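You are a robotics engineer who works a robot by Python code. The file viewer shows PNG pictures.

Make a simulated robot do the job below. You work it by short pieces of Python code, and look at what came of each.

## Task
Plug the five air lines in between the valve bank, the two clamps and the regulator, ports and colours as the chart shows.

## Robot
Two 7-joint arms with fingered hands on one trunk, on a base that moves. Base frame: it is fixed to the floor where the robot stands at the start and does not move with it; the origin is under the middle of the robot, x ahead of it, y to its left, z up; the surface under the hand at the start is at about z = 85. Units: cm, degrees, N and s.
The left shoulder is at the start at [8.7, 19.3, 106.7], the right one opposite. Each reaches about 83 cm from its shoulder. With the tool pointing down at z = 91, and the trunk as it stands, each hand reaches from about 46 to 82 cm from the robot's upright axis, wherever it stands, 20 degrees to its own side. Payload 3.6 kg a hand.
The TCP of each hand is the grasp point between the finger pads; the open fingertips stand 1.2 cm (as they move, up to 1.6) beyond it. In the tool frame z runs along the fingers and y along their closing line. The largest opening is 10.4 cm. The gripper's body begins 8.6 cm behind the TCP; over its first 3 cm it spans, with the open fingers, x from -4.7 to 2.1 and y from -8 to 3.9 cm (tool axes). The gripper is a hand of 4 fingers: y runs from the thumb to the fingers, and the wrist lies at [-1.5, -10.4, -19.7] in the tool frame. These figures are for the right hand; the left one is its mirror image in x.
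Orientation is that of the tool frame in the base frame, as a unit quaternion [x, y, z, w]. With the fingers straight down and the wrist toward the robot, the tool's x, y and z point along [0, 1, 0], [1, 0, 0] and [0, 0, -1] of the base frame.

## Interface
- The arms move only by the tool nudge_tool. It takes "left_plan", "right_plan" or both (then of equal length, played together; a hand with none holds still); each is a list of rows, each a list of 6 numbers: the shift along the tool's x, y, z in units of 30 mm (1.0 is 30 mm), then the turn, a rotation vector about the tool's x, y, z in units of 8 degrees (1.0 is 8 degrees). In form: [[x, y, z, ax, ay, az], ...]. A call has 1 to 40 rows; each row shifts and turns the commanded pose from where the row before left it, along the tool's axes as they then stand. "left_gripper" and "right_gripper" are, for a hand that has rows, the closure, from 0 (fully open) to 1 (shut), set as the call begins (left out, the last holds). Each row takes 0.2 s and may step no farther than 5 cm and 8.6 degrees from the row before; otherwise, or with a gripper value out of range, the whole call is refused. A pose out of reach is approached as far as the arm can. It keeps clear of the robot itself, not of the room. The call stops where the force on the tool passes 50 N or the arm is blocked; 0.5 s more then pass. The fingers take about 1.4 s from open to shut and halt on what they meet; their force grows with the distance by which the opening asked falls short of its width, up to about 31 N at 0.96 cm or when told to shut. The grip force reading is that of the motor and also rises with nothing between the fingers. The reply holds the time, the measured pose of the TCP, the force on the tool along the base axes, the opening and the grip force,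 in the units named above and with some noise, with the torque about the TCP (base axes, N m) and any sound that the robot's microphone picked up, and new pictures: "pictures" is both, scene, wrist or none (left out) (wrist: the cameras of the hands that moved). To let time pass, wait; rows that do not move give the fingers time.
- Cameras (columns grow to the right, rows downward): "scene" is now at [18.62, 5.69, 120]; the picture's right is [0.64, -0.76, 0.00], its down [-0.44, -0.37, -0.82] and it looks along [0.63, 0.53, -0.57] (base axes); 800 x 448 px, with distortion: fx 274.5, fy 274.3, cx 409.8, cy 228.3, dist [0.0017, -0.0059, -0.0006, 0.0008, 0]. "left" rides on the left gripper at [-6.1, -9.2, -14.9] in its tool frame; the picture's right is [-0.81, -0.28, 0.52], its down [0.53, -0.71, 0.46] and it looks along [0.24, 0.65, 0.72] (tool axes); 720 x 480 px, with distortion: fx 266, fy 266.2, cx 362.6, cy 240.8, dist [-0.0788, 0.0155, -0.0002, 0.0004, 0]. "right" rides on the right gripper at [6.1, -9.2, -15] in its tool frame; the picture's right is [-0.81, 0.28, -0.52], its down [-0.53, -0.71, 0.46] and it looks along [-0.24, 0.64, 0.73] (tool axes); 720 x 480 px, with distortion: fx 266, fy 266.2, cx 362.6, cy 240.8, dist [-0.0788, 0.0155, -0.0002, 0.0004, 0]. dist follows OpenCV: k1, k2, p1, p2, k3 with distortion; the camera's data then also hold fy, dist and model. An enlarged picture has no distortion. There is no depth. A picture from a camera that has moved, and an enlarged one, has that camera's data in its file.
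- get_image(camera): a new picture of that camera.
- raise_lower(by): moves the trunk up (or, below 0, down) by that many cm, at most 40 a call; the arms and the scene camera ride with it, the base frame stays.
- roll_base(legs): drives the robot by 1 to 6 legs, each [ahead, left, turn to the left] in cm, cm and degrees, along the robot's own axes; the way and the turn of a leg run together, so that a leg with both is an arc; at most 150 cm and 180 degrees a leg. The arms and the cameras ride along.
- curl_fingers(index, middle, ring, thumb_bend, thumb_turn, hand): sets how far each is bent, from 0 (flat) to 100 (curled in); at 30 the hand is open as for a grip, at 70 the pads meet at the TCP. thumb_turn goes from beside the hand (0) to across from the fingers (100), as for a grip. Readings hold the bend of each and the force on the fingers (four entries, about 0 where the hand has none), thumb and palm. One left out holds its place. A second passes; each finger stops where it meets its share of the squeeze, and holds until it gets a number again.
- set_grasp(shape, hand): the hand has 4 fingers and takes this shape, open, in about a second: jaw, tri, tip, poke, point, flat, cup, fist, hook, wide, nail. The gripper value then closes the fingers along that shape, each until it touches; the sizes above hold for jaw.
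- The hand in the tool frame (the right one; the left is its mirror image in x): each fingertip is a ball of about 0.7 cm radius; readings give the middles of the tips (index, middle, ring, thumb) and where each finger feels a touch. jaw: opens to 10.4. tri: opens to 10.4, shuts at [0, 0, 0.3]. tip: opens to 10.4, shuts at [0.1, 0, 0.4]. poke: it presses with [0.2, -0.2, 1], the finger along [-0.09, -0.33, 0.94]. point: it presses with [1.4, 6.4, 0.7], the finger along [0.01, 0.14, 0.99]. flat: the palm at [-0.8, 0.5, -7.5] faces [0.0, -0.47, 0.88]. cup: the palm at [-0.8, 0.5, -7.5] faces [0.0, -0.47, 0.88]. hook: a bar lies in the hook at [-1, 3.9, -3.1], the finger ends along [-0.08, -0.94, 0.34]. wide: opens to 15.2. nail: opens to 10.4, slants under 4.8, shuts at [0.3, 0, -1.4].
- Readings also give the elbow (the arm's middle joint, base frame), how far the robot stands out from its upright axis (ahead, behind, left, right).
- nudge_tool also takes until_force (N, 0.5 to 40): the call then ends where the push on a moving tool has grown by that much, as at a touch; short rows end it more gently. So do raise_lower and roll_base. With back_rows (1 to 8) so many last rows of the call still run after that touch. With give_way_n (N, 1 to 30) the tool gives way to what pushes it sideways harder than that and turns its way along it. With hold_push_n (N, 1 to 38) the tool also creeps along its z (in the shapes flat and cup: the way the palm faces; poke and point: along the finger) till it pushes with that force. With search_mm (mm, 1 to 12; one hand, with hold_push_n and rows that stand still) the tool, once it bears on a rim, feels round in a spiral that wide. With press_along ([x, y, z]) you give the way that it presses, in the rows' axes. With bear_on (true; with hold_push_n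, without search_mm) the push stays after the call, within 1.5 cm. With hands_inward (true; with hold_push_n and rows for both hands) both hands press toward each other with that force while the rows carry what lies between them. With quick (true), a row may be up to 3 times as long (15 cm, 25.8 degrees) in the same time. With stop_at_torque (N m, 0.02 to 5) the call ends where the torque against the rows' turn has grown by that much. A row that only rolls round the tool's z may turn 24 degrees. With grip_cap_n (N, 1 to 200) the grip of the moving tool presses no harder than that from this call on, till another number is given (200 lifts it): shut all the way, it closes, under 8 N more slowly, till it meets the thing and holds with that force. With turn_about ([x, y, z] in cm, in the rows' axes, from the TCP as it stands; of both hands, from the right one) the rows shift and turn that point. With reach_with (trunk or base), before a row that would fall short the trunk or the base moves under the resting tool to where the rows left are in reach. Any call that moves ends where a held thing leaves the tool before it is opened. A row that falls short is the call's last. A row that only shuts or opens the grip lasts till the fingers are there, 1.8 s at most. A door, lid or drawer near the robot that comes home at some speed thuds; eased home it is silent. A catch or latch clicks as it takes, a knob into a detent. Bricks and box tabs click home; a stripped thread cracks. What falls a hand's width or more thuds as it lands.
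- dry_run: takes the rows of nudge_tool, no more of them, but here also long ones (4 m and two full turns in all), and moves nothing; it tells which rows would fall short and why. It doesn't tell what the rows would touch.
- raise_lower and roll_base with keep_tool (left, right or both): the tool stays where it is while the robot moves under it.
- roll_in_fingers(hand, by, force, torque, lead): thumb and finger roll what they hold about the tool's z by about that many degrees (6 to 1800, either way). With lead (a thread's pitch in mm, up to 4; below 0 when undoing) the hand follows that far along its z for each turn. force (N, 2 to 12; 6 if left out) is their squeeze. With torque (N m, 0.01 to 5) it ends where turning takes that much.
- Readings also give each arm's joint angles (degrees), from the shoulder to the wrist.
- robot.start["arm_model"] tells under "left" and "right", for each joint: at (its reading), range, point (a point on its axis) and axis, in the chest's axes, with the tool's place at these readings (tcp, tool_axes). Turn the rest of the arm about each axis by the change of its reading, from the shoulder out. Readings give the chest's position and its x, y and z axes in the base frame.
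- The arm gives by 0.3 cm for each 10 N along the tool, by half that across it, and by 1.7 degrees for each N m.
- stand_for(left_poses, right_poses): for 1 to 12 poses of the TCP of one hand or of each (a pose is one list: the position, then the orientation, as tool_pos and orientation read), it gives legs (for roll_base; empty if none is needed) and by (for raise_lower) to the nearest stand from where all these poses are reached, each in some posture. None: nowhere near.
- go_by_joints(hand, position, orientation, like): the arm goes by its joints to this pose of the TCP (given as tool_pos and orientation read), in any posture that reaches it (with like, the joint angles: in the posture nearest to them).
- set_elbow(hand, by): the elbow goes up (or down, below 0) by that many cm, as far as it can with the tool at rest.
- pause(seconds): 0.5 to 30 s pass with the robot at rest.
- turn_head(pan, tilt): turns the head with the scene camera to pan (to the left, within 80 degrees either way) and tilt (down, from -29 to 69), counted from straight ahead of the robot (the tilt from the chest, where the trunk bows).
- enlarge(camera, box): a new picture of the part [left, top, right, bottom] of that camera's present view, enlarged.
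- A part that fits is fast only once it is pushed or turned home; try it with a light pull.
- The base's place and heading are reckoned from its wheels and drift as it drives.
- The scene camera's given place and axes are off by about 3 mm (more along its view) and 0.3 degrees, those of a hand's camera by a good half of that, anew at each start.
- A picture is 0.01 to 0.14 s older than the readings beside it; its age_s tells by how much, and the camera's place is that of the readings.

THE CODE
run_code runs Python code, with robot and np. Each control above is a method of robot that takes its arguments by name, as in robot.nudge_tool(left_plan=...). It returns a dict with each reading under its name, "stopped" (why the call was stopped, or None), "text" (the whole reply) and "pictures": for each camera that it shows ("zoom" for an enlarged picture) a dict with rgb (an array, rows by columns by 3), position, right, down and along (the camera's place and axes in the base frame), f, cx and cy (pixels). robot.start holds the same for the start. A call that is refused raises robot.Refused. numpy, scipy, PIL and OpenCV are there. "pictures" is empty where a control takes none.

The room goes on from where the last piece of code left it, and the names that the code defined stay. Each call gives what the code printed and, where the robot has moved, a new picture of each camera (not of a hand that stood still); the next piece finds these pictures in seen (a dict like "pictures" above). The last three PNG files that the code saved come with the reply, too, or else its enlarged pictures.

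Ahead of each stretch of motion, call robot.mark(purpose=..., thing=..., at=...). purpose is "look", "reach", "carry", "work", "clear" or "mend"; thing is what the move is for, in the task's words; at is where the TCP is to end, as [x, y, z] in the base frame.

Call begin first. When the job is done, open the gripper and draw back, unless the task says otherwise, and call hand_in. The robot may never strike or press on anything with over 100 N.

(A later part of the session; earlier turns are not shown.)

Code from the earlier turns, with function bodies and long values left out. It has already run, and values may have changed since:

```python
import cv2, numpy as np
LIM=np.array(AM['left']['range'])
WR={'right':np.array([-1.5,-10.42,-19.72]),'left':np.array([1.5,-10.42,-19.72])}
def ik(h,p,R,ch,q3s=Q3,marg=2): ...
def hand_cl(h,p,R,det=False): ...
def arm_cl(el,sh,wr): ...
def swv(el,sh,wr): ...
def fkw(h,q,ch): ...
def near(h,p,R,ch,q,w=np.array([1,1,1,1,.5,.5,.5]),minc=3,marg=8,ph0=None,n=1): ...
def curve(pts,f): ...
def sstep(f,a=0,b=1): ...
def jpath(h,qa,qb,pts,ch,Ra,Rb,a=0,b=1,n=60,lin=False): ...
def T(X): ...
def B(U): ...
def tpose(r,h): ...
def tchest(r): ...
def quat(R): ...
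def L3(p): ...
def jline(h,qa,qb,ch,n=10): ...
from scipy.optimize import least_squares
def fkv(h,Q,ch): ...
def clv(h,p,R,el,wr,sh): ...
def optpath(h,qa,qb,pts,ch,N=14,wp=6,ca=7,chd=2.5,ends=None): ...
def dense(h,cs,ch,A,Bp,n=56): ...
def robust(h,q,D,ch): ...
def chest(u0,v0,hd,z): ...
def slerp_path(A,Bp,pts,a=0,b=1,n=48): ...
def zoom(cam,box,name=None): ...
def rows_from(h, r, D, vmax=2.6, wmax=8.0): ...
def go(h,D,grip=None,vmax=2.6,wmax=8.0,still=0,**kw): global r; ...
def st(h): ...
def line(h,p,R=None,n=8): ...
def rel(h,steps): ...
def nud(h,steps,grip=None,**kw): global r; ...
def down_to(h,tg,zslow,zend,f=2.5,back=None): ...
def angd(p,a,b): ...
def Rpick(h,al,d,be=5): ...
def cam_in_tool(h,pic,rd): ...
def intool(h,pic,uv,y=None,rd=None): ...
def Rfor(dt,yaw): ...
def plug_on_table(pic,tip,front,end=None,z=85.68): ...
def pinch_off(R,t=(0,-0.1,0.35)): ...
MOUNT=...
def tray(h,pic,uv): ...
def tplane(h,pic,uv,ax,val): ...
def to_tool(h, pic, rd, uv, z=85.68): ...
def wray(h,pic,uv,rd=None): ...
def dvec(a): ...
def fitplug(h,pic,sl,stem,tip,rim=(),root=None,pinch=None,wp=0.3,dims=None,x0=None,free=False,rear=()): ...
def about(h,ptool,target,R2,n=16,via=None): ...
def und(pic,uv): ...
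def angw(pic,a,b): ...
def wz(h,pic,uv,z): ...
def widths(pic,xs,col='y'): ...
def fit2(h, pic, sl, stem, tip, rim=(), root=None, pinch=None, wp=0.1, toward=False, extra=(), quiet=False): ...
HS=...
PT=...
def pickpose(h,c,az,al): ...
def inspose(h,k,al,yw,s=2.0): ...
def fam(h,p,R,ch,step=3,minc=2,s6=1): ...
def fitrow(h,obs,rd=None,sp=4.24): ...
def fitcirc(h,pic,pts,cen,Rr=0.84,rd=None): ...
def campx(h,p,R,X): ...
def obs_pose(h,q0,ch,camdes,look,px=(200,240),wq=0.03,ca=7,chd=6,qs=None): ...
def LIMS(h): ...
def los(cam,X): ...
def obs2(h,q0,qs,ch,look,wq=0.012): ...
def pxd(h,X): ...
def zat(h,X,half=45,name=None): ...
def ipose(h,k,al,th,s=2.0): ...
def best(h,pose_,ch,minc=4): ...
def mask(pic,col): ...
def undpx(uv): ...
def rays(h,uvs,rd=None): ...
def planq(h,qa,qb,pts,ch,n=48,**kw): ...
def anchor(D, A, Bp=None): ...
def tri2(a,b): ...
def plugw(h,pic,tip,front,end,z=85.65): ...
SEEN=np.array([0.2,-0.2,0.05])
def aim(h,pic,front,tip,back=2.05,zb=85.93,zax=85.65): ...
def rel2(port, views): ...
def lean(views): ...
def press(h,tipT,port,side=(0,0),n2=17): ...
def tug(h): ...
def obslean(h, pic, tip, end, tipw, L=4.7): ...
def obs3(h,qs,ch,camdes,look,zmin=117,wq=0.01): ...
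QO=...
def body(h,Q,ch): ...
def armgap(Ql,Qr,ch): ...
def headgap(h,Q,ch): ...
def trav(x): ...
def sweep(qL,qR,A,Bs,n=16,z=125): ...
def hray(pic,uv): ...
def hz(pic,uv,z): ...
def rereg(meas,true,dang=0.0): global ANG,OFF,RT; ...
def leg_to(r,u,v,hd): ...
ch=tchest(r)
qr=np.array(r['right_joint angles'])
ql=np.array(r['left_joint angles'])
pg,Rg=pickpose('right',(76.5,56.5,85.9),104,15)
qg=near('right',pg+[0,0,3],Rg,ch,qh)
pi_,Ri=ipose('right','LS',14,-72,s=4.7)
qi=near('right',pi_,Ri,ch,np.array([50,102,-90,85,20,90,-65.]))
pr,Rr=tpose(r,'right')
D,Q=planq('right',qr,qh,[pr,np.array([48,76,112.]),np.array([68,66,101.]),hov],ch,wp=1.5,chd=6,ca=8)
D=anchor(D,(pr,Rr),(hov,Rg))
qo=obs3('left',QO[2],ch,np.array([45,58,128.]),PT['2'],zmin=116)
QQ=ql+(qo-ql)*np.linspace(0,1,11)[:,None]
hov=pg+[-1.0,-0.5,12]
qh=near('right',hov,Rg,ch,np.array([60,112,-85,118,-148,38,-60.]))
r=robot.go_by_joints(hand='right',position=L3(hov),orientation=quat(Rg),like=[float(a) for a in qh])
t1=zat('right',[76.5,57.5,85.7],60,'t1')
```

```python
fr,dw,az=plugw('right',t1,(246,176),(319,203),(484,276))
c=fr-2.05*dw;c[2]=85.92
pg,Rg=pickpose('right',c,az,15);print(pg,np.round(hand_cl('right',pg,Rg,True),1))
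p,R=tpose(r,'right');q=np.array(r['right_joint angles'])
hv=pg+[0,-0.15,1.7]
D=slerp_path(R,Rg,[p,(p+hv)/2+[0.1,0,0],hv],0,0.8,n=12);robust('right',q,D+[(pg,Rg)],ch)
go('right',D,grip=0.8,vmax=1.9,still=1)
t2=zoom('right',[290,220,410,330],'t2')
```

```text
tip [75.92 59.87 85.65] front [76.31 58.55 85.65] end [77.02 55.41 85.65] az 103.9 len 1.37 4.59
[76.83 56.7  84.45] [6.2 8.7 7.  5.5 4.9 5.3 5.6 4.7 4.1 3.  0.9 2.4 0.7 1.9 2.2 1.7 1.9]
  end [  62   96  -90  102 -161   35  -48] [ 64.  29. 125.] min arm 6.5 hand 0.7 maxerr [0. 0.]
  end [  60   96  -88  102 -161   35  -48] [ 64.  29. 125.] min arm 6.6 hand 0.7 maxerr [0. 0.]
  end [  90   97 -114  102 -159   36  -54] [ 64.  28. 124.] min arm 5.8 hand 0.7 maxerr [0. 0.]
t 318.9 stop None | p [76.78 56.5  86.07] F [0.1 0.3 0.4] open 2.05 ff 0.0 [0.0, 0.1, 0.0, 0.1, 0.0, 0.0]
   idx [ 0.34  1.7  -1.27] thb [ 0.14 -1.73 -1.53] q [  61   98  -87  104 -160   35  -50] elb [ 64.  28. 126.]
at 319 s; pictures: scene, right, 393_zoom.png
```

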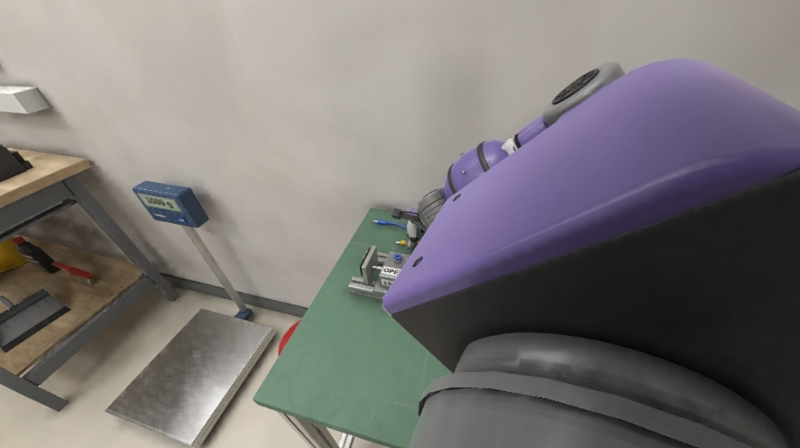

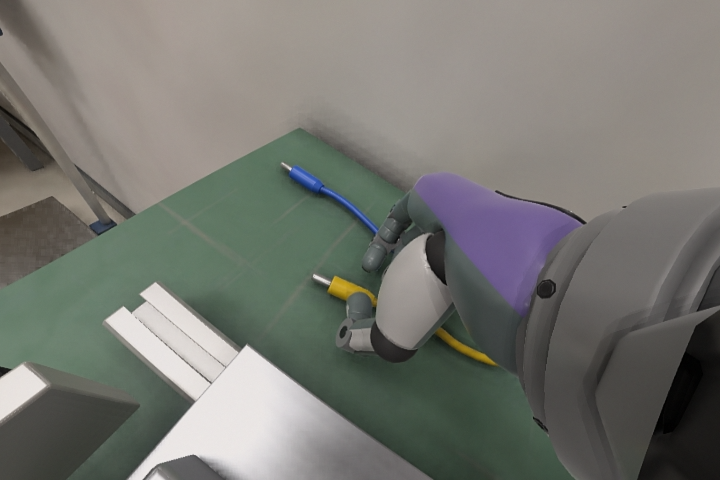

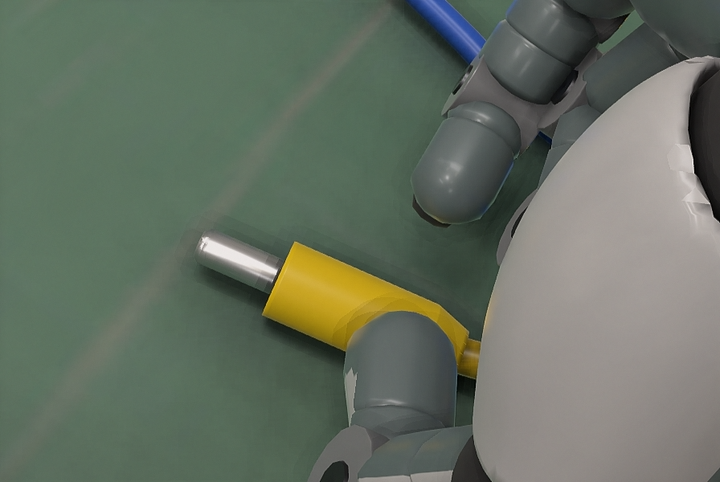

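```python
es=[]
for uv,t in(((457,179),[0.28,1.75,-1.34]),((401,365),[0.22,-1.78,-1.51])):
    o,w=tray('right',t2,uv);t=np.array(t);es.append(t-(o+w*((t-o)@w)))
print(es);SEENs={'left':SEEN.copy(),'right':np.mean(es,0)}
def aim(h,pic,front,tip,back=2.05,zb=85.93,zax=85.65):
    p,R=tpose(r,h);sx=np.array([1 if h=='left' else -1,1,1]);o,w=wray(h,pic,front);o=o+R@SEENs[h];f=o+w*(zax-o[2])/w[2]
    o2,w=wray(h,pic,tip);t=o+w*(zax-o[2])/w[2];d=(t-f)/np.linalg.norm(t-f)
    c=f-back*d;c[2]=zb;tg=c-R@(np.array([-0.28,-0.08,-1.45])*sx)
    print('front',f,'az %.1f'%np.degrees(np.arctan2(d[1],d[0])),'len %.2f'%np.linalg.norm(t-f),'TCP',tg,'shift',tg-p);return tg
tg=aim('right',t2,(278,279),(198,247),zb=85.95)
def pinch(h,tg):
    p,R=tpose(r,h);d_=tg-p
    nud(h,[d_*[0.6,0.6,0.35],d_*[0.4,0.4,0.4],d_*[0,0,0.25],[0,0,0]])
    nud(h,[[0,0,0]]*5,grip=1.0,grip_cap_n=8);print(r.get(h+'_touch'))
pinch('right',tg)
t3=zoom('right',[290,230,410,330],'t3')
```

```text
[array([-0.12, -0.06,  0.  ]), array([-0.16, -0.12, -0.  ])]
front [76.14 58.29 85.65] az 105.2 len 1.37 TCP [76.74 56.45 84.48] shift [-0.04 -0.06 -1.59]
t 320.1 stop None | p [76.77 56.55 84.54] F [-0.5 -0.8 -0.1] open 2.06 ff 0.2 [0.0, 0.0, 0.0, 0.0, 0.0, 0.0]
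   idx [ 0.35  1.78 -1.33] thb [ 0.25 -1.88 -1.49] q [  60   96  -89  102 -163   34  -47] elb [ 64.  29. 125.]
t 321.9 stop None | p [76.78 56.54 84.55] F [-0.3  0.1  0.1] open 0.62 ff 7.8 [6.3, 0.0, 0.0, 0.0, 6.2, 0.0]
   idx [ 0.36  0.9  -1.31] thb [ 0.29 -1.35 -1.51] q [  60   96  -89  102 -163   34  -47] elb [ 64.  29. 125.]
[[0.29, 0.47, -1.25], None, None, [0.25, -0.77, -1.27]]
at 322 s; pictures: scene, right, 397_zoom.png
```

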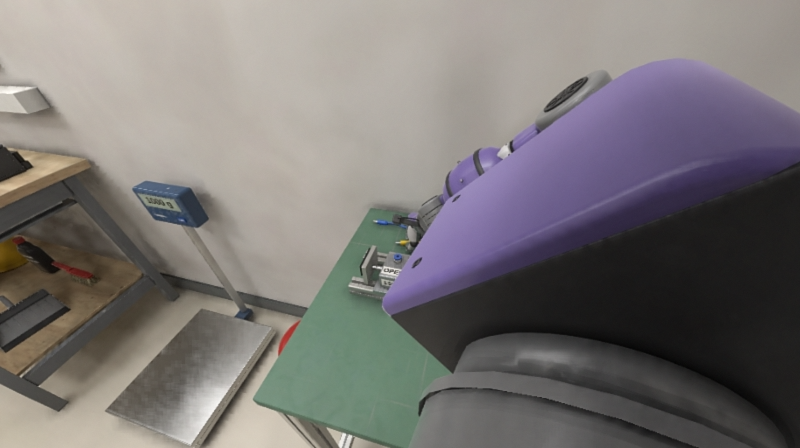

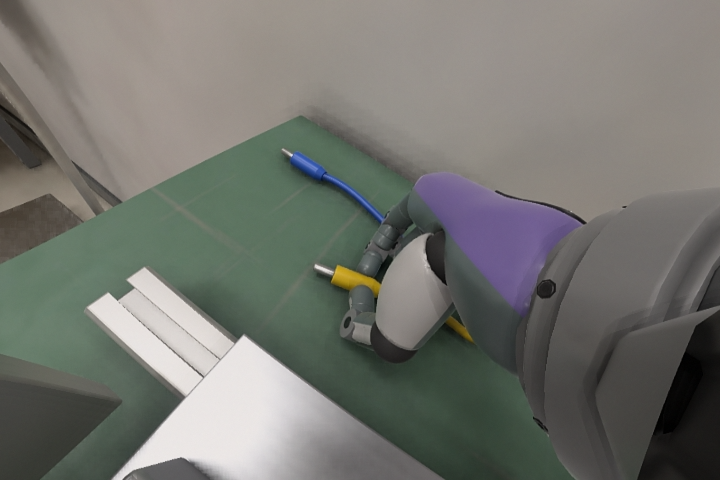

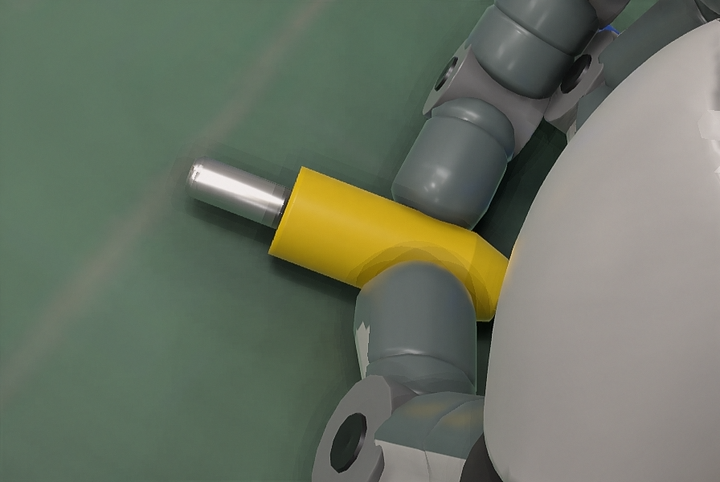

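```python
def lift(h,side=(0,0)):
    s=np.array([side[0],side[1],0.])
    nud(h,[[0,0,0.05],[0,0,0.2],s*0.1+[0,0,0.6],s*0.3+[0,0,1.0],s*0.4+[0,0,1.0],s*0.2+[0,0,0.6]],grip=1.0,grip_cap_n=20);print(r.get(h+'_touch'))
p,R=tpose(r,'right');robot.mark(purpose='carry',thing='first yellow air line, left plug',at=L3(p+[-0.5,0,3.5]))
lift('right',(-0.5,0))
t4=zoom('right',[290,230,410,330],'t4')
```

```text
t 323.6 stop None | p [76.36 56.67 88.19] F [-0.6  0.7  0.8] open 0.46 ff 20.1 [17.8, 0.0, 0.1, 0.0, 17.1, 0.0]
   idx [ 0.36  0.9  -1.31] thb [ 0.29 -1.18 -1.51] q [  60  101  -85  107 -157   36  -53] elb [ 64.  27. 127.]
[[0.34, 0.45, -0.94], None, None, [0.4, -0.71, -1.1]]
at 324 s; pictures: scene, right, 400_zoom.png
```

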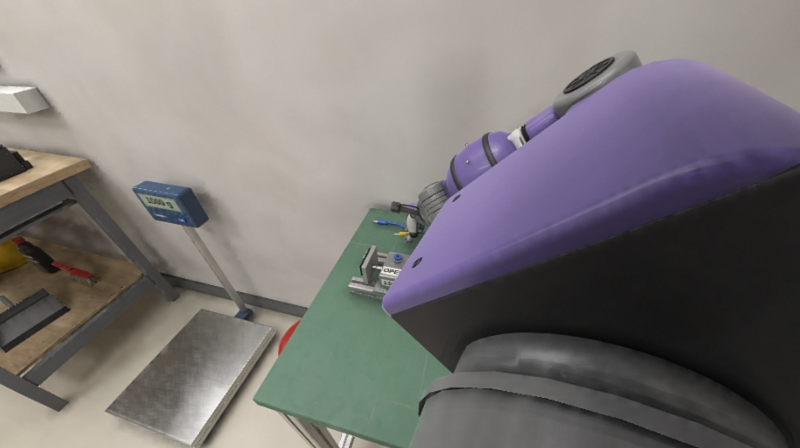

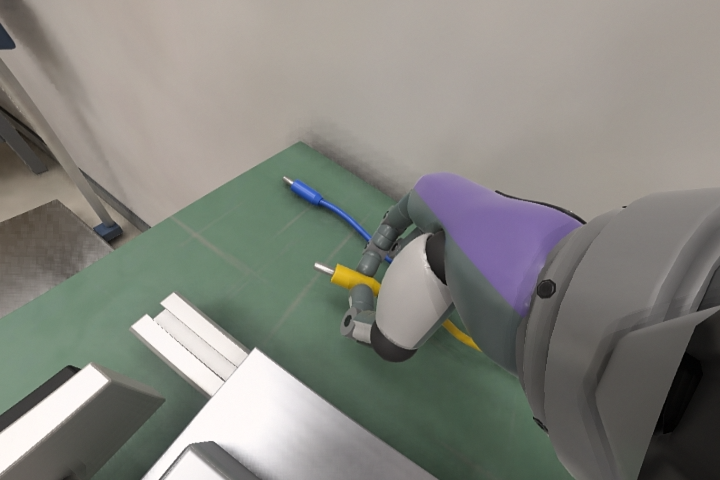

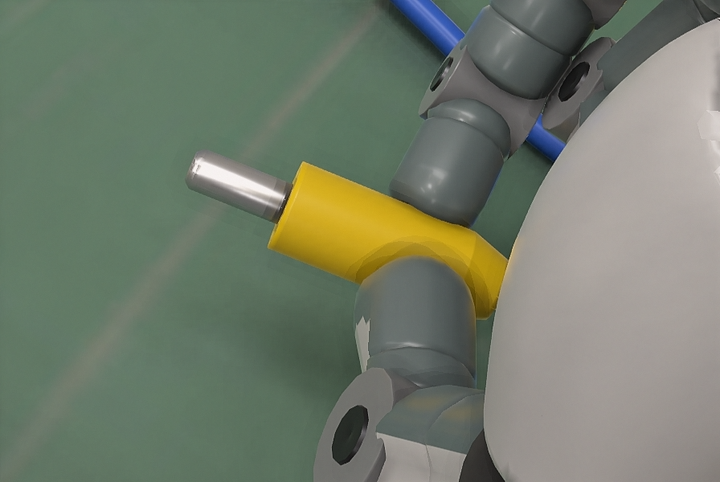

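```python
QRs=np.array([[50,104,-90,84,15,89,-50],[5,102,-66,81,27,94,-65],[5,101,-54,94,-72,100,-82],[-35,104,-8,88,-65,107,-79],[74,110,-76,99,-64,61,-54],[61,98,-87,104,-160,35,-50],[-11,109,-50,94,-11,-25,-163.]])
def obs4(h,qs,ch,camdes,looks,Qo,wq=0.006,gap=7,cl=6):
    o,A=MOUNT[h];sg=-1 if h=='right' else 1
    def res(q):
        p,R,el,wr,sh=fkv(h,q[None],ch);a,hd=clv(h,p,R,el,wr,sh);p,R=p[0],R[0];cam=p+R@o;out=[]
        for X in looks:
            w=A@(R.T@(np.array(X)-cam));x=266*w[:2]/max(w[2],1e-3)
            out+=[0.05*max(0,90-sg*x[0]),0.05*max(0,sg*x[0]-300),0.05*max(0,abs(x[1])-190),2*max(0,1.5-los(cam,X))]
        Qq=np.tile(q,(len(Qo),1));g=(armgap(Qq,Qo,ch) if h=='left' else armgap(Qo,Qq,ch)).min()
        return np.r_[(cam-camdes)*0.25,out,wq*(q-qs),2*max(0,gap-g),2*max(0,cl-hd[0]),2*max(0,7-a[0]),max(0,8-headgap(h,q[None],ch)[0]),0.5*np.maximum(0,np.maximum(q-LIM[:,1]+8,LIM[:,0]+8-q))]
    s=least_squares(res,qs,max_nfev=80);q=s.x;p,R,el,wr,sh=fkv(h,q[None],ch)
    print(np.round(q),'cost %.1f'%s.cost,'tcp',np.round(p[0]),'cam',np.round(p[0]+R[0]@o),'el',np.round(el[0]),[np.round(campx(h,p[0],R[0],X)[0]) for X in looks]);return s.cost,q
LK=[PT[k] for k in('3','1','LS')]
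SO=[obs4('left',np.array(qs,float),ch,np.array([47,62,120.]),LK,QRs) for qs in([131,-10,-89,91,-25,73,-35],[121,-10,-90,64,-68,94,-115],[89,-10,-69,62,-61,106,-49],[141,-10,-93,85,-96,59,-129],[90,-10,-60,70,-20,70,-30],[80,-10,-60,70,20,60,-60])]
```

```text
[122. -15. -97.  84. -32.  69. -40.] cost 0.0 tcp [ 44.  46. 112.] cam [ 47.  62. 120.] el [ 12.  69. 130.] [array([514., 277.]), array([540., 242.]), array([648., 137.])]
[ 109.  -15.  -92.   71.  -66.   87. -110.] cost 0.0 tcp [ 40.  56. 104.] cam [ 47.  62. 120.] el [ 12.  69. 123.] [array([662., 199.]), array([617., 162.]), array([532.,  62.])]
[ 95. -15. -75.  81. -65. 101. -52.] cost 0.0 tcp [ 40.  48. 110.] cam [ 47.  62. 120.] el [ 12.  69. 117.] [array([598., 250.]), array([606., 202.]), array([662.,  50.])]
[ 110.  -14.  -97.   74.  -80.   54. -119.] cost 0.0 tcp [ 50.  60. 102.] cam [ 47.  62. 120.] el [ 12.  70. 123.] [array([662., 337.]), array([596., 305.]), array([483., 234.])]
[111. -15. -86.  75. -18.  38.   9.] cost 0.7 tcp [ 59.  54. 123.] cam [ 46.  66. 119.] el [ 12.  69. 125.] [array([469.,  53.]), array([514.,  49.]), array([658.,  63.])]
[  74.  -59. -197.   11. -116.   78.  -70.] cost 1855398472.7 tcp [52. 78. 97.] cam [57. 60. 97.] el [ 24.  49. 112.] [array([373., 238.]), array([357., 238.]), array([267., 276.])]
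at 324 s; pictures: none, as the robot has not moved
```

```python
ql=np.array(r['left_joint angles']);qr=np.array(r['right_joint angles'])
for c_,qo in SO[:4]:
    p_,R_,el,wr,sh=fkv('left',qo[None],ch)
    print([np.round(campx('left',p_[0],R_[0],X)[0]) for X in([81,24,85.6],[87,46,85.6],PT['P'])])
    QQ=ql+(qo-ql)*np.linspace(0,1,13)[:,None];a,hd=clv('left',*fkv('left',QQ,ch));print('  head',np.round(headgap('left',QQ,ch)).min(),'gap',np.round(armgap(QQ,np.tile(qr,(13,1)),ch)).min(),'cl',a.min(),hd.min())
    print('  ',[list(x) for x in np.round(fkv('left',QQ,ch)[0][::2]).astype(int).tolist()])
```

```text
[array([639., 274.]), array([896., 159.]), array([495., 302.])]
  head 10.0 gap 9.0 cl 27.81239404271153 10.1653939151649
   [[8, 66, 123], [-2, 73, 124], [-4, 76, 120], [7, 78, 118], [24, 73, 121], [39, 59, 122], [44, 46, 112]]
[array([716.,  65.]), array([ 645., -118.]), array([702., 232.])]
  head 13.0 gap 21.0 cl 29.941785152817246 14.753763948183302
   [[8, 66, 123], [-4, 72, 122], [-7, 74, 115], [3, 76, 109], [20, 73, 108], [34, 63, 108], [40, 56, 104]]
[array([752., 185.]), array([1015.,  -86.]), array([592., 285.])]
  head 11.0 gap 12.0 cl 28.857981064840903 13.797313187385274
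   [[8, 66, 123], [-3, 71, 122], [-6, 72, 115], [2, 73, 109], [18, 70, 109], [32, 61, 111], [40, 48, 110]]
[array([624., 225.]), array([511., 141.]), array([728., 369.])]
  head 13.0 gap 12.0 cl 28.903716940078894 7.9404921057609865
   [[8, 66, 123], [-4, 74, 120], [-6, 78, 112], [5, 80, 105], [25, 78, 105], [41, 69, 105], [50, 60, 102]]
at 324 s; pictures: none, as the robot has not moved
```

```python
qo=SO[3][1];p_,R_,el,wr,sh=fkv('left',qo[None],ch)
robot.mark(purpose='look',thing='left clamp and valve bank ports',at=L3(p_[0]))
r=robot.go_by_joints(hand='left',position=L3(p_[0]),orientation=quat(R_[0]),like=[float(a) for a in qo]);st('left');st('right')
u1=zoom('left',[440,100,720,400],'u1')
t5=zoom('right',[290,230,410,330],'t5')
```

```text
t 328.4 stop None | p [ 50.03  60.19 101.77] F [-0.2  1.1 -0.6] open 2.08 ff 0.0 [0.0, 0.1, 0.0, 0.0, 0.0, 0.0]
   idx [-0.32  1.72 -1.41] thb [-0.21 -1.81 -1.54] q [ 108  -14  -95   73  -82   56 -118] elb [ 12.  70. 123.]
t 328.4 stop None | p [76.38 56.68 88.17] F [-0.6  0.5 -1.1] open 0.46 ff 19.4 [19.3, 0.0, 0.0, 0.1, 19.1, 0.0]
   idx [ 0.26  0.91 -1.32] thb [ 0.29 -1.18 -1.51] q [  60  101  -85  107 -156   36  -53] elb [ 64.  27. 127.]
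at 328 s; pictures: scene, left, 403_zoom.png, 404_zoom.png
```

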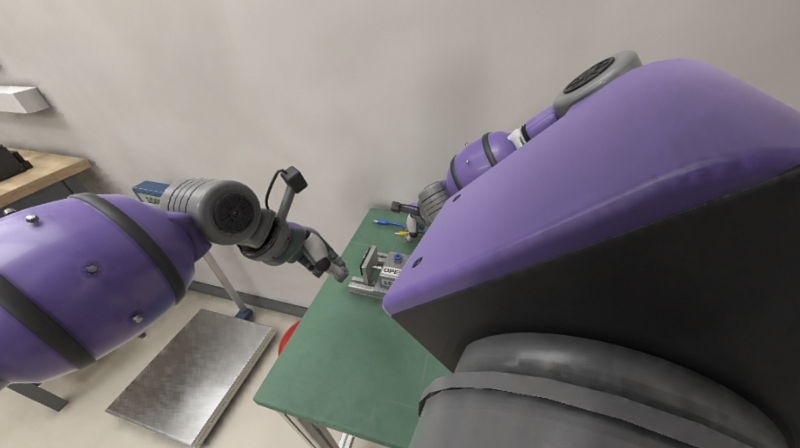

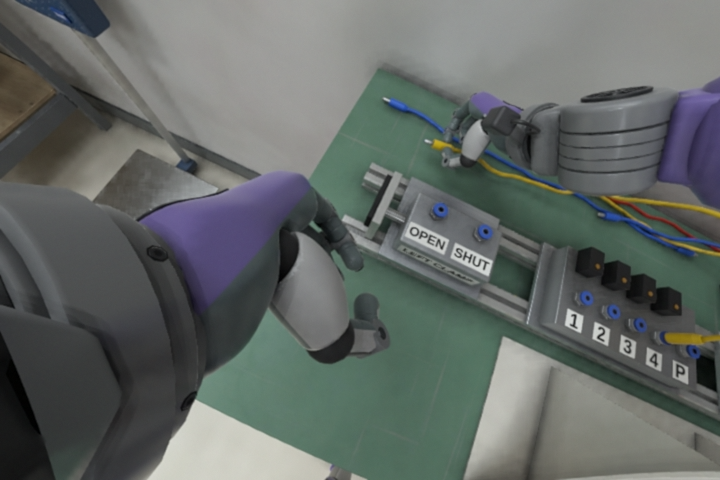

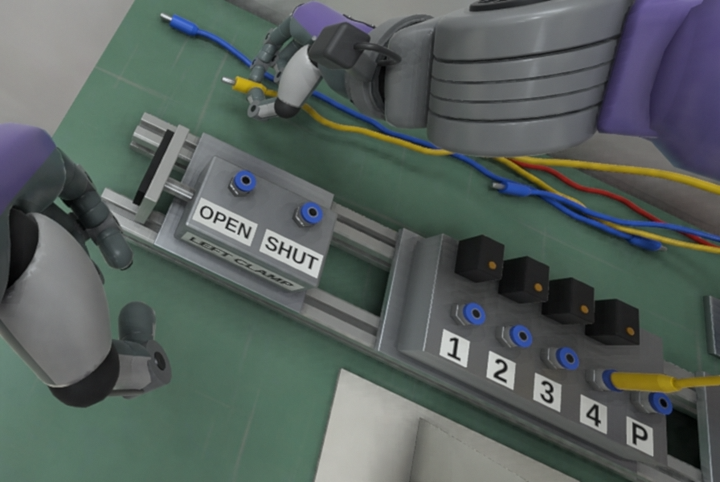

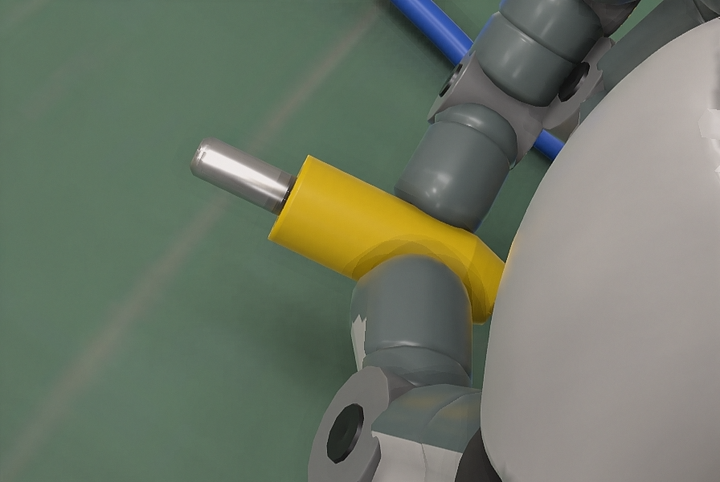

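```python
for k,uv in(('LO',(246,181)),('LS',(312,212)),('1',(475,314)),('2',(522,336)),('3',(568,358)),('P',(661,404))): print(k,wz('left',u1,uv,PT[k][2]),PT[k])
C,d=fit2('right',t5,[(312,157),(392,196),(472,234),(272,240),(315,261),(355,279)],[(212,140),(292,176),(198,176),(276,214)],(196,155),rim=[(308,155),(269,238),(292,198)],pinch=(0.45,0.0,-0.9),toward=True)
tipT=C+1.44*d
ch=tchest(r);p,R=tpose(r,'right');q=np.array(r['right_joint angles'])
port=PT['LS'].copy();R1=Rfor(d,-72-90);ph=port+[0,0,1.3]-R1@tipT
for s in(1.44,0.0): print(s,np.round(hand_cl('right',port+[0,0,s]-R1@C,R1,True),1))
qh=near('right',ph,R1,ch,np.array([45,104,-88,84,15,89,-50.]));print(qh,ph)
D,Q=planq('right',q,qh,[p,np.array([73,57,97.]),np.array([66,55,102.]),ph+[0.3,1,2],ph],ch,wp=3,chd=3,ca=6);D=anchor(D,(p,R),(ph,R1))
robust('right',q,D+[(ph-[0,0,k],R1) for k in(1,2,2.7)],ch);print(armgap(np.tile(r['left_joint angles'],(49,1)),Q,ch).min())
```

```text
LO [63.43 55.32 94.  ] [62.95 55.6  94.  ]
LS [63.44 49.65 94.  ] [62.9  49.85 94.  ]
1 [62.23 33.96 92.63] [61.66 34.3  92.63]
2 [62.25 29.78 92.63] [61.63 30.07 92.63]
3 [62.23 25.69 92.63] [61.6  25.82 92.63]
P [62.07 17.41 92.63] [61.52 17.34 92.63]
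front [ 2.3   0.16 -0.37] d [ 0.98 -0.    0.19] alpha 10.7 yaw -0.1 rms 0.013 | world dir [-0.24  0.97  0.08] tip [75.66 60.16 89.25]
1.44 [7.8 8.9 7.8 8.8 6.5 5.9 5.9 5.7 4.9 4.8 4.1 4.3 2.9 6.4 6.2 4.7 4.4]
0.0 [6.3 7.4 7.3 8.3 5.5 4.9 4.7 4.5 3.8 3.9 3.2 2.9 1.7 5.1 4.8 3.5 3. ]
[ 44.38 101.79 -90.    80.82  17.49  92.85 -54.  ] [62.81 50.65 98.93]
  end [  70   98 -112   77   14   92  -52] [ 64.  27. 125.] min arm 6.6 hand 1.7 maxerr [0. 0.]
  end [  61   98 -106   77   15   92  -54] [ 64.  28. 125.] min arm 6.7 hand 1.7 maxerr [0. 0.]
  end [ 125  109 -144   77   -7   91  -35] [ 61.  22. 120.] min arm 3.4 hand 1.7 maxerr [0. 0.]
9.568343398829253
at 328 s; pictures: none, as the robot has not moved
```

```python
robot.mark(purpose='carry',thing='first yellow air line to left clamp SHUT',at=L3(ph))
go('right',D,vmax=2.3,wmax=7,still=1);print(r.get('right_touch'))
t6=zoom('right',[255,215,390,305],'t6')
t7=zat('left',PT['LS']+[0,0,2],45,'t7')
```

```text
t 334.6 stop None | p [62.84 50.81 98.87] F [ 0.   0.1 -0.7] open 0.46 ff 19.8 [19.0, 0.1, 0.0, 0.0, 19.6, 0.0]
   idx [ 0.46  0.85 -1.25] thb [ 0.29 -1.18 -1.51] q [  70  103 -108   81   11   91  -48] elb [ 64.  26. 126.]
[[0.15, 0.42, -1.03], None, None, [0.25, -0.74, -1.09]]
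at 335 s; pictures: scene, right, 407_zoom.png, 408_zoom.png
```

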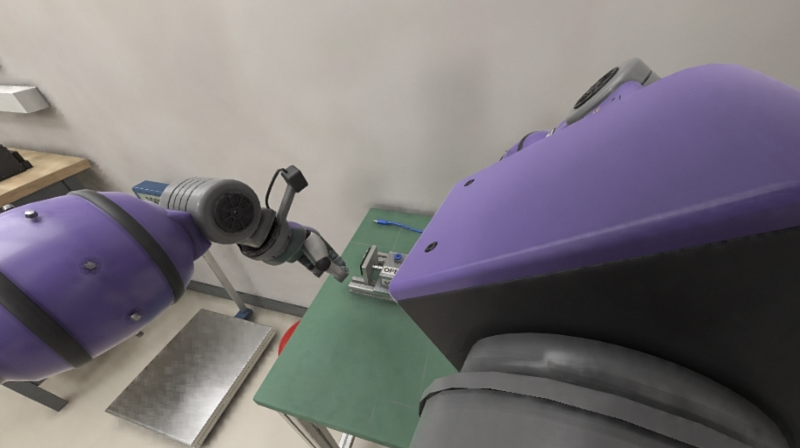

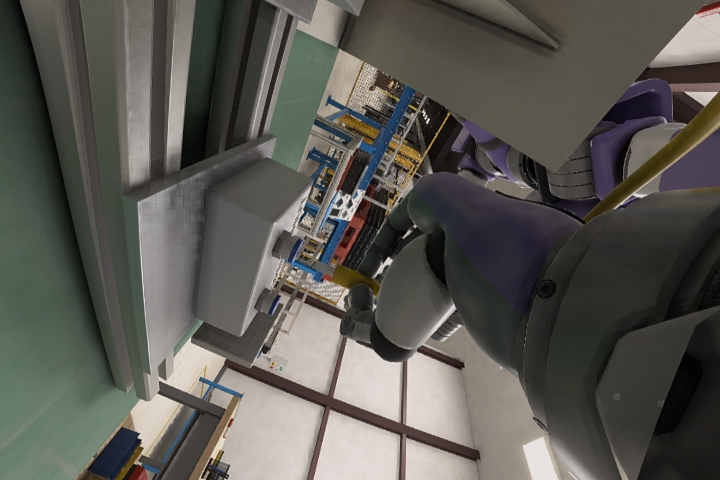

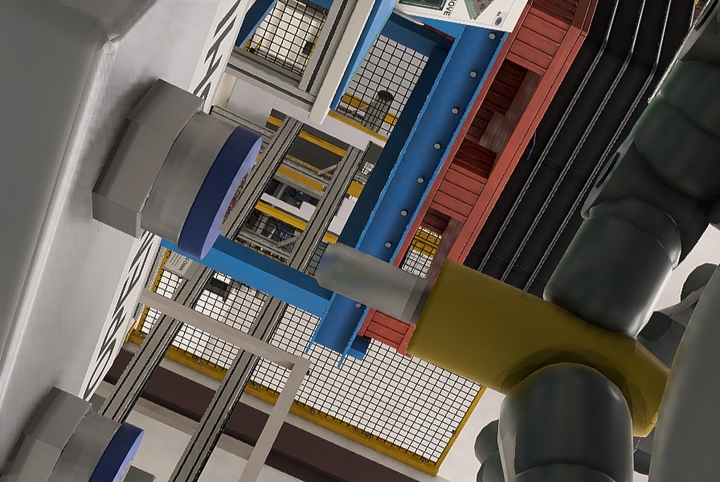

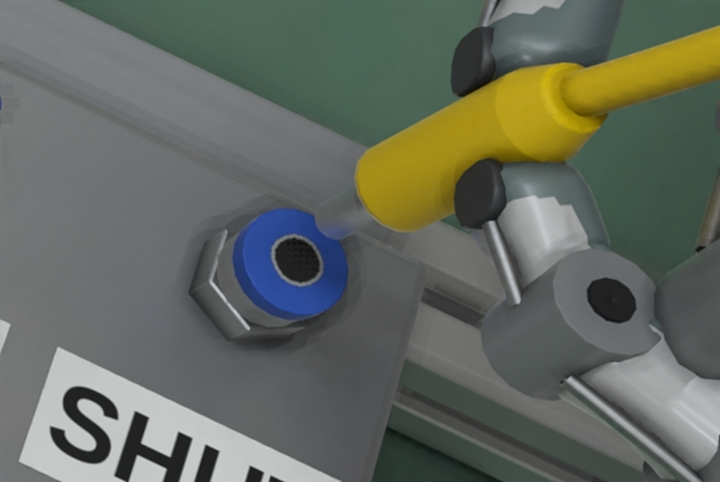

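```python
rl=rel2(PT['LS'],[('right',t6,(234,197),[(321,260),(427,304)]),('left',t7,(297,260),[(335,218),(398,189)])])
lean([('right',t6,(321,260),(600,380)),('left',t7,(335,218),(582,93))])
for tw in(True,False): C2,d2=fit2('right',t6,[(450,260),(545,300),(632,337),(412,353),(460,374),(503,392)],[(335,243),(430,285),(322,283),(412,323)],(321,260),rim=[(446,258),(408,351),(428,304)],pinch=(0.45,0.0,-0.9),toward=tw)
obslean('left',t7,(335,218),(582,93),PT['LS']+rl[0])
```

```text
rel [0.07 0.27 1.29] miss 0.01
  rel [-0.05  0.27  2.73] miss 0.04
  planes meet at 2 deg; side leans [np.float64(1.6), np.float64(-2.3)] [[ 0.65  0.76  0.03]
 [-0.63 -0.78 -0.04]]
  dir [-0.21  0.22 -0.95]
front [ 2.26  0.16 -0.23] d [0.96 0.01 0.28] alpha 16.3 yaw 0.6 rms 0.013 | world dir [-0.05  0.09 -1.  ] tip [62.81 50.26 95.26]
front [ 2.26  0.17 -0.2 ] d [0.95 0.02 0.3 ] alpha 17.5 yaw 1.4 rms 0.014 | world dir [-0.07  0.1  -0.99] tip [62.76 50.3  95.26]
obs dir [ 0.02  0.03 -1.  ]
at 335 s; pictures: none, as the robot has not moved
```

```python
def settle(h,rel_,dworld,yaw,tipT):
    p,R=tpose(r,h);port=p+R@tipT-rel_;d=R.T@np.array(dworld,float);d/=np.linalg.norm(d);R1=Rfor(d,yaw)
    go(h,about(h,tipT,port+[0,0,0.3],R1,6),vmax=0.6,wmax=3,still=1)
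    p,R=tpose(r,h);print('port',port,'tip',p+R@tipT-port);return port,d
tipT=C2+1.44*d2
robot.mark(purpose='work',thing='first yellow air line into left clamp SHUT',at=L3(ph-[0,0,2.8]))
port,d=settle('right',rl[0],[0.0,0.04,-1],-162,tipT)
t8=zoom('right',[255,215,390,305],'t8')
t9=zat('left',PT['LS']+[0,0,2],45,'t9')
```

```text
t 335.9 stop None | p [62.7  50.65 97.77] F [-0.5 -0.7  0. ] open 0.46 ff 19.7 [18.9, 0.0, 0.0, 0.0, 19.6, 0.0]
   idx [ 0.46  0.85 -1.25] thb [ 0.29 -1.18 -1.51] q [  69  102 -108   81   11   90  -47] elb [ 64.  26. 126.]
port [62.7  50.04 93.97] tip [-0.07 -0.03  0.21]
at 336 s; pictures: scene, right, 411_zoom.png, 412_zoom.png
```

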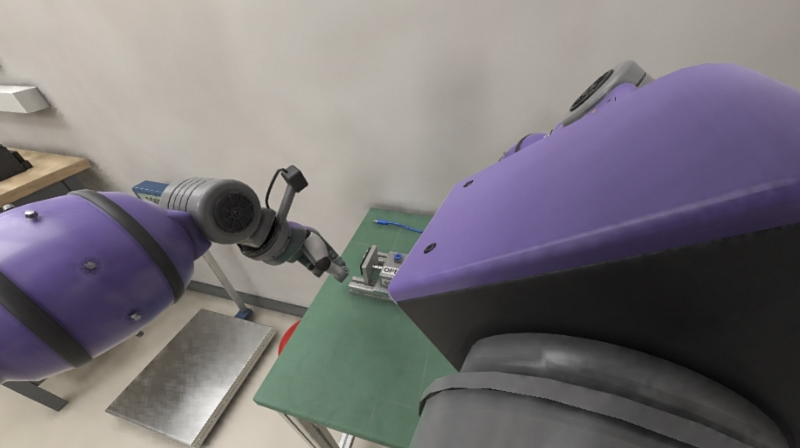

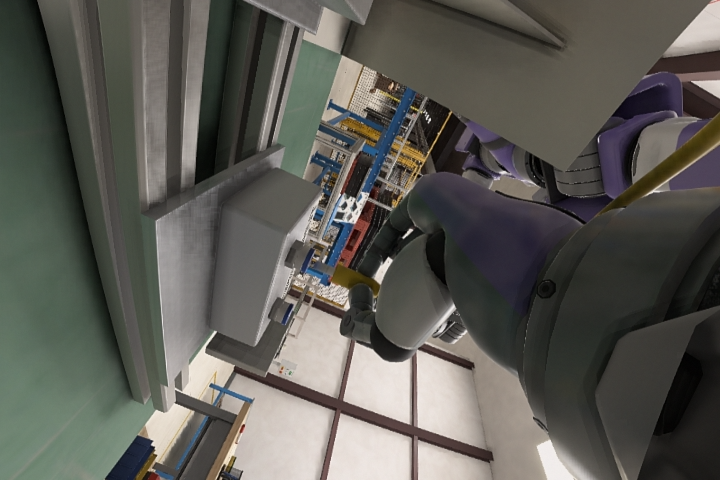

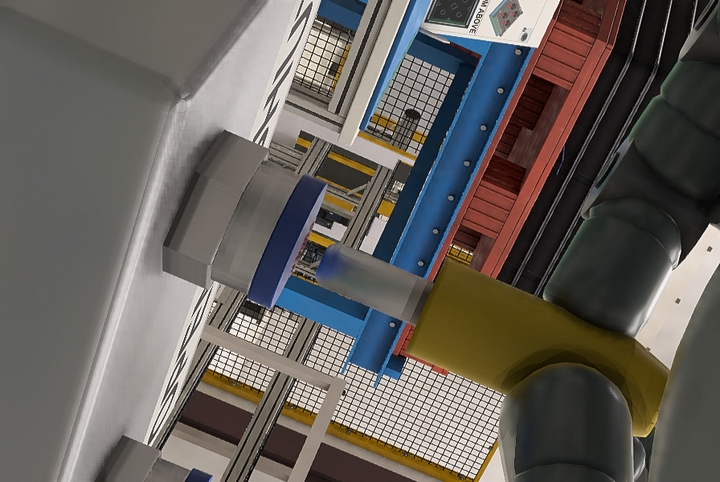

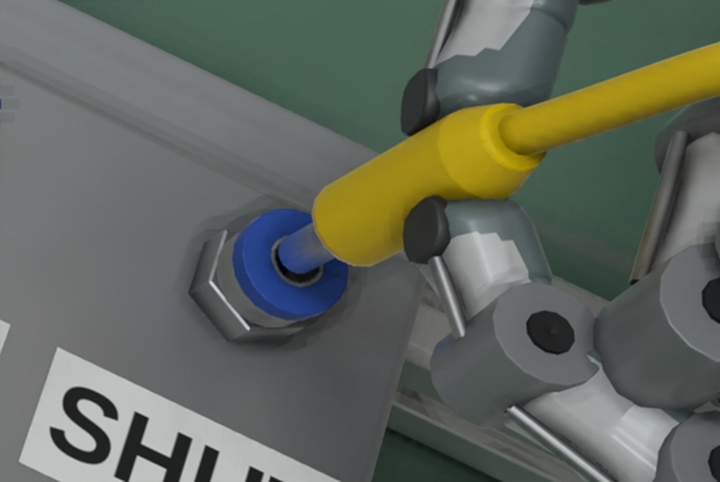

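```python
rl=rel2(PT['LS'],[('right',t8,(300,244),[(321,260)]),('left',t9,(297,260),[(297,254)])])
p,R=tpose(r,'right');port=p+R@tipT-rl[0]
ok=press('right',tipT,port,side=-rl[0][:2])
if ok: tug('right')
t10=zoom('right',[255,215,390,305],'t10')
u2=zoom('left',[440,100,720,400],'u2')
```

```text
rel [-0.1   0.18  0.31] miss 0.02
t 337.3 stop None | p [62.69 50.29 97.07] F [ 0.4 -0.9  2.5] open 0.46 ff 20.1 [19.4, 0.0, 0.0, 0.0, 18.8, 0.1]
   idx [ 0.46  0.85 -1.25] thb [ 0.25 -1.17 -1.43] q [  68  101 -109   80   12   91  -49] elb [ 64.  26. 126.]
depth 0.39 [-0.1  -0.18]
t 341.1 stop None | p [62.66 50.47 95.42] F [-0.4  1.9 17.1] open 0.47 ff 20.3 [20.7, 0.0, 0.0, 0.0, 21.1, 0.0]
   idx [ 0.38  0.92 -1.35] thb [-0.21 -1.27 -1.56] q [  67   98 -111   77   13   91  -51] elb [ 64.  28. 125.]
heard snap [[0.1, 0.41, -0.94], None, None, [-0.07, -0.8, -1.14]]
depth 2.04 [-0.13  0.02]
t 342.1 stop None | p [62.86 50.48 95.52] F [-0.1  1.6  0.8] open 0.46 ff 19.9 [20.8, 0.0, 0.0, 0.1, 21.0, 0.1]
   idx [ 0.47  0.8  -1.27] thb [ 0.04 -1.2  -1.45] q [  67   98 -111   77   13   91  -51] elb [ 64.  27. 125.]
t 343.6 stop stopped in row 5 (right hand): the force on the tool changed by as much as was asked; the commanded pose now lies on the row's line, as far along as the tool got | p [62.8  50.45 95.7 ] F [-1.8  0.  -0.9] open 0.44 ff 20.3 [19.3, 0.1, 0.0, 0.0, 18.4, 0.1]
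   idx [ 0.44  0.9  -1.25] thb [ 0.2  -1.33 -1.47] q [  67   99 -110   78   13   91  -51] elb [ 64.  27. 125.]
heard None
at 344 s; pictures: scene, right, 418_zoom.png, 419_zoom.png
```

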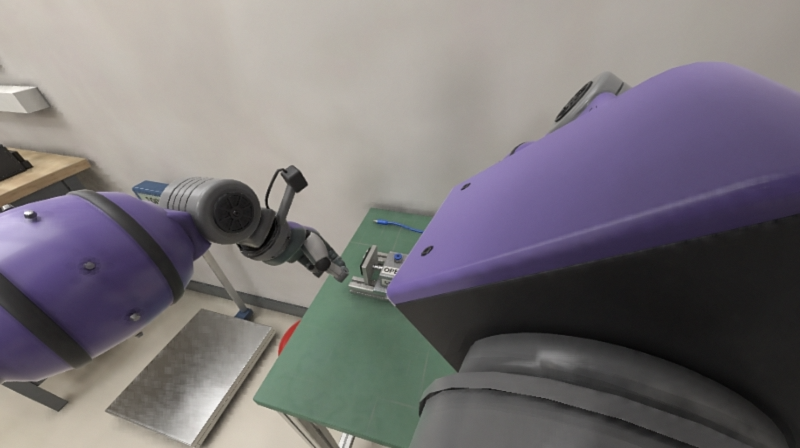

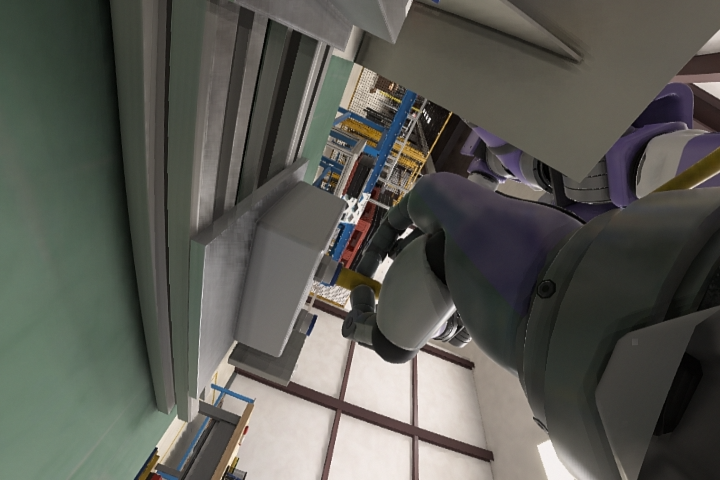

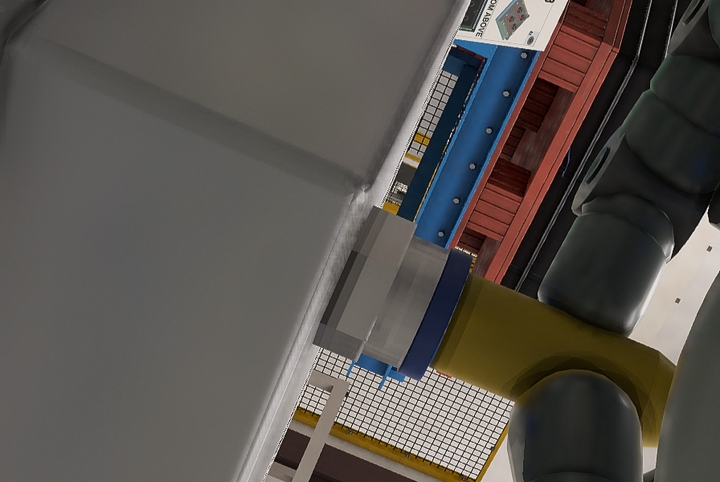

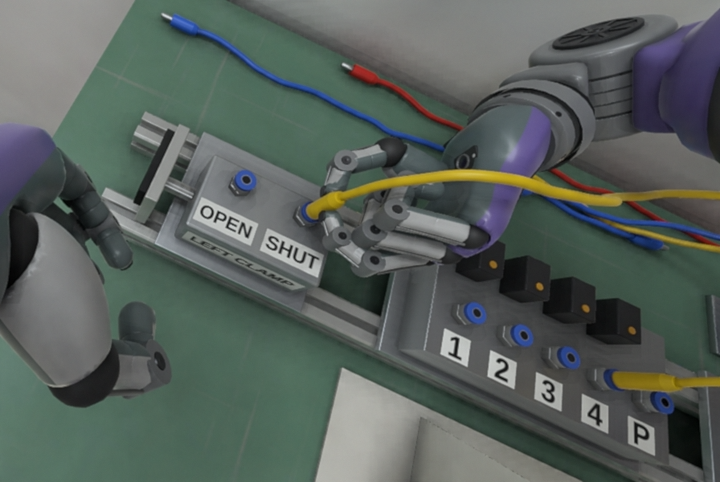

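```python
print('B1L',[wz('left',u1,uv,85.65) for uv in((490,186),(503,187),(535,191))],'B2 hose',[wz('left',u1,uv,85.28) for uv in((450,153),(490,170),(520,181),(570,210),(610,230))],'B2R',[wz('left',u1,uv,85.65) for uv in((630,239),(662,247))])
print('Y2',[wz('left',u1,uv,85.28) for uv in((500,160),(540,184),(575,203),(660,238),(715,249))],'red',[wz('left',u2,uv,85.6) for uv in((342,64),(352,69),(382,82))])
ch=tchest(r);q=np.array(r['right_joint angles'])
for vs in(34.4,28,22):
  c_=chest(13.7,vs,79,125);print('stand',vs)
  for nm,ps in(('pB1',pickpose('right',(81.3,23.6,85.9),95,15)),('pY2',pickpose('right',(85,28.8,85.9),90,15)),('3',ipose('right','3',14,30)),('2',ipose('right','2',14,30)),('1',ipose('right','1',14,30)),('1b',ipose('right','1',14,15))):
        o=ik('right',*ps,c_,np.arange(-141,0,1.5),6);Q,sh,wr=o;c=arm_cl(Q[:,7:],sh,wr);g=(c>6)&(Q[:,5]*(-1 if nm[0]=='p' else 1)>5)&(Q[:,1]>80)
        if g.any():
            Qg=Q[g];i=np.abs(Qg[:,0]-30).argmin();print('  ',nm,g.sum(),np.round(Qg[i]).astype(int),'q1 range',np.round([Qg[:,0].min(),Qg[:,0].max()]))
```

```text
B1L [array([81.83, 26.74, 85.65]), array([82.52, 25.16, 85.65]), array([84.03, 21.19, 85.65])] B2 hose [array([84.09, 31.75, 85.28]), array([84.37, 26.6 , 85.28]), array([84.82, 22.73, 85.28]), array([84.11, 16.18, 85.28]), array([83.98, 10.99, 85.28])] B2R [array([83.65,  8.96, 85.65]), array([84.64,  4.79, 85.65])]
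Y2 [array([86.43, 25.5 , 85.28]), array([85.73, 20.18, 85.28]), array([85.4 , 15.57, 85.28]), array([86.17,  4.38, 85.28]), array([88.34, -3.1 , 85.28])] red [array([89.03, 47.22, 85.6 ]), array([89.  , 45.87, 85.6 ]), array([89.19, 41.92, 85.6 ])]
stand 34.4
   pB1 60 [  29  103 -117   87  -66  -44 -120   63   27  129] q1 range [-58.  95.]
   pY2 56 [  30  105 -105   86  -58  -30 -126   63   28  129] q1 range [-57.  92.]
   3 30 [ 23  97 -63  93 -76 109 -79  64  30 126] q1 range [-59.  23.]
   2 12 [-36 111 -16  90 -60  98 -84  64  39 128] q1 range [-59. -36.]
   1 18 [-44 110  -2  86 -60 105 -81  64  40 126] q1 range [-57. -44.]
   1b 19 [-44 105  -2  77 -52 109 -81  65  38 125] q1 range [-60. -44.]
stand 28
   pB1 53 [  30  107 -105   94  -56  -35 -134   63   21  130] q1 range [-60.  74.]
   pY2 47 [  29  106  -93   90  -39  -23 -148   64   22  130] q1 range [-50. 100.]
   3 18 [-37 103  -4  88 -66 108 -79  65  30 126] q1 range [-58. -37.]
   2 16 [-48 116  -2  83 -54 102 -84  64  37 127] q1 range [-57. -48.]
   1 12 [-55 126  -2  77 -44 102 -89  62  42 126] q1 range [-58. -55.]
   1b 11 [-57 121  -2  70 -35 106 -89  63  40 125] q1 range [-60. -57.]
stand 22
   pB1 45 [  30  108  -94   97  -40  -28 -152   63   16  131] q1 range [-54. 100.]
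   pY2 40 [  14  105  -72   91  -19  -22 -165   64   18  130] q1 range [-54.  99.]
   3 15 [-51 121  -2  81 -49 102 -86  63  33 127] q1 range [-58. -51.]
   2 10 [-57 129  -2  74 -41 103 -91  61  38 126] q1 range [-59. -57.]
Traceback (most recent call last):
  File "code217", line 7, in <module>
    o=ik('right',*ps,c_,np.arange(-141,0,1.5),6);Q,sh,wr=o;c=arm_cl(Q[:,7:],sh,wr);g=(c>6)&(Q[:,5]*(-1 if nm[0]=='p' else 1)>5)&(Q[:,1]>80)
                                                 ^^^^^^^
TypeError: cannot unpack non-iterable NoneType object
at 344 s; pictures: none, as the robot has not moved
```

```python
c_=chest(13.7,44,79,125)
for nm,ps in(('pB1',pickpose('right',(81.3,23.3,85.9),108,15)),('pY2',pickpose('right',(85,28.8,85.9),90,15)),('3',ipose('right','3',14,25)),('2',ipose('right','2',14,25)),('1',ipose('right','1',14,25))):
    o=ik('right',*ps,c_,np.arange(-141,0,1.5),6);Q,sh,wr=o;c=arm_cl(Q[:,7:],sh,wr);g=(c>6)&(Q[:,5]*(-1 if nm[0]=='p' else 1)>5)&(Q[:,1]>80)
    if g.any():
        Qg=Q[g];i=np.abs(Qg[:,0]-10).argmin();print('  ',nm,g.sum(),np.round(Qg[i]).astype(int),'q1 range',np.round([Qg[:,0].min(),Qg[:,0].max()]))
pl,Rl=tpose(r,'left');camL=pl+Rl@MOUNT['left'][0]
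HS2=np.vstack([HS,[0.3,-1.3,-1.5,0.6],[0.3,-2.4,-1.9,0.7],[0.3,-3.3,-2.1,0.85],[0.3,0.9,-1.3,0.6],[0.3,3.1,-1.9,0.85]])
def sight(cam,X,p,R):
    c=p+HS2[:,:3]@R.T;w=(cam-X)/np.linalg.norm(cam-X);t=np.maximum(0,(c-X)@w);d=np.linalg.norm(c-X-t[:,None]*w,axis=1)-HS2[:,3];return d.min(),d.argmin()
for th in(10,20,30,45):
    ps=ipose('right','3',14,th,s=3.7);cl=hand_cl('right',*ipose('right','3',14,th,s=1.6),True)
    nb=PT['4']+np.outer(np.linspace(0,3.3,6),[0,0,1]);p_,R_=ipose('right','3',14,th,s=1.6);c=p_+HS2[:,:3]@R_.T;gn=(np.linalg.norm(c[:,None]-nb[None],axis=-1).min(1)-HS2[:,3]-0.64)
    print(th,[np.round(sight(camL+[0,dv,0],PT['3'],*ps),1) for dv in(0,9.6)],'hand cl %.1f'%cl.min(),cl.argmin(),'neighbour %.1f'%gn.min(),gn.argmin())
```

```text
pY2 61 [  10   96 -110   74  -66  -48 -103   64   38  125] q1 range [-59. 101.]
   3 57 [ 10 103 -72  91 -70  89 -90  64  40 128] q1 range [-46.  85.]
   2 53 [ 10 102 -64  91 -70  97 -86  64  41 128] q1 range [-59.  72.]
   1 38 [ 10  99 -56  90 -70 104 -82  64  41 127] q1 range [-58.  41.]
10 [array([ 1.5, 19. ]), array([ 1.6, 19. ])] hand cl 0.1 8 neighbour 0.4 21
20 [array([ 1., 10.]), array([ 1.1, 10. ])] hand cl 0.1 8 neighbour 1.0 21
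30 [array([ 0.4, 10. ]), array([ 0.7, 10. ])] hand cl 0.1 8 neighbour 1.6 21
45 [array([ 0., 10.]), array([ 0.6, 10. ])] hand cl 0.2 12 neighbour 2.4 21
at 344 s; pictures: none, as the robot has not moved
```

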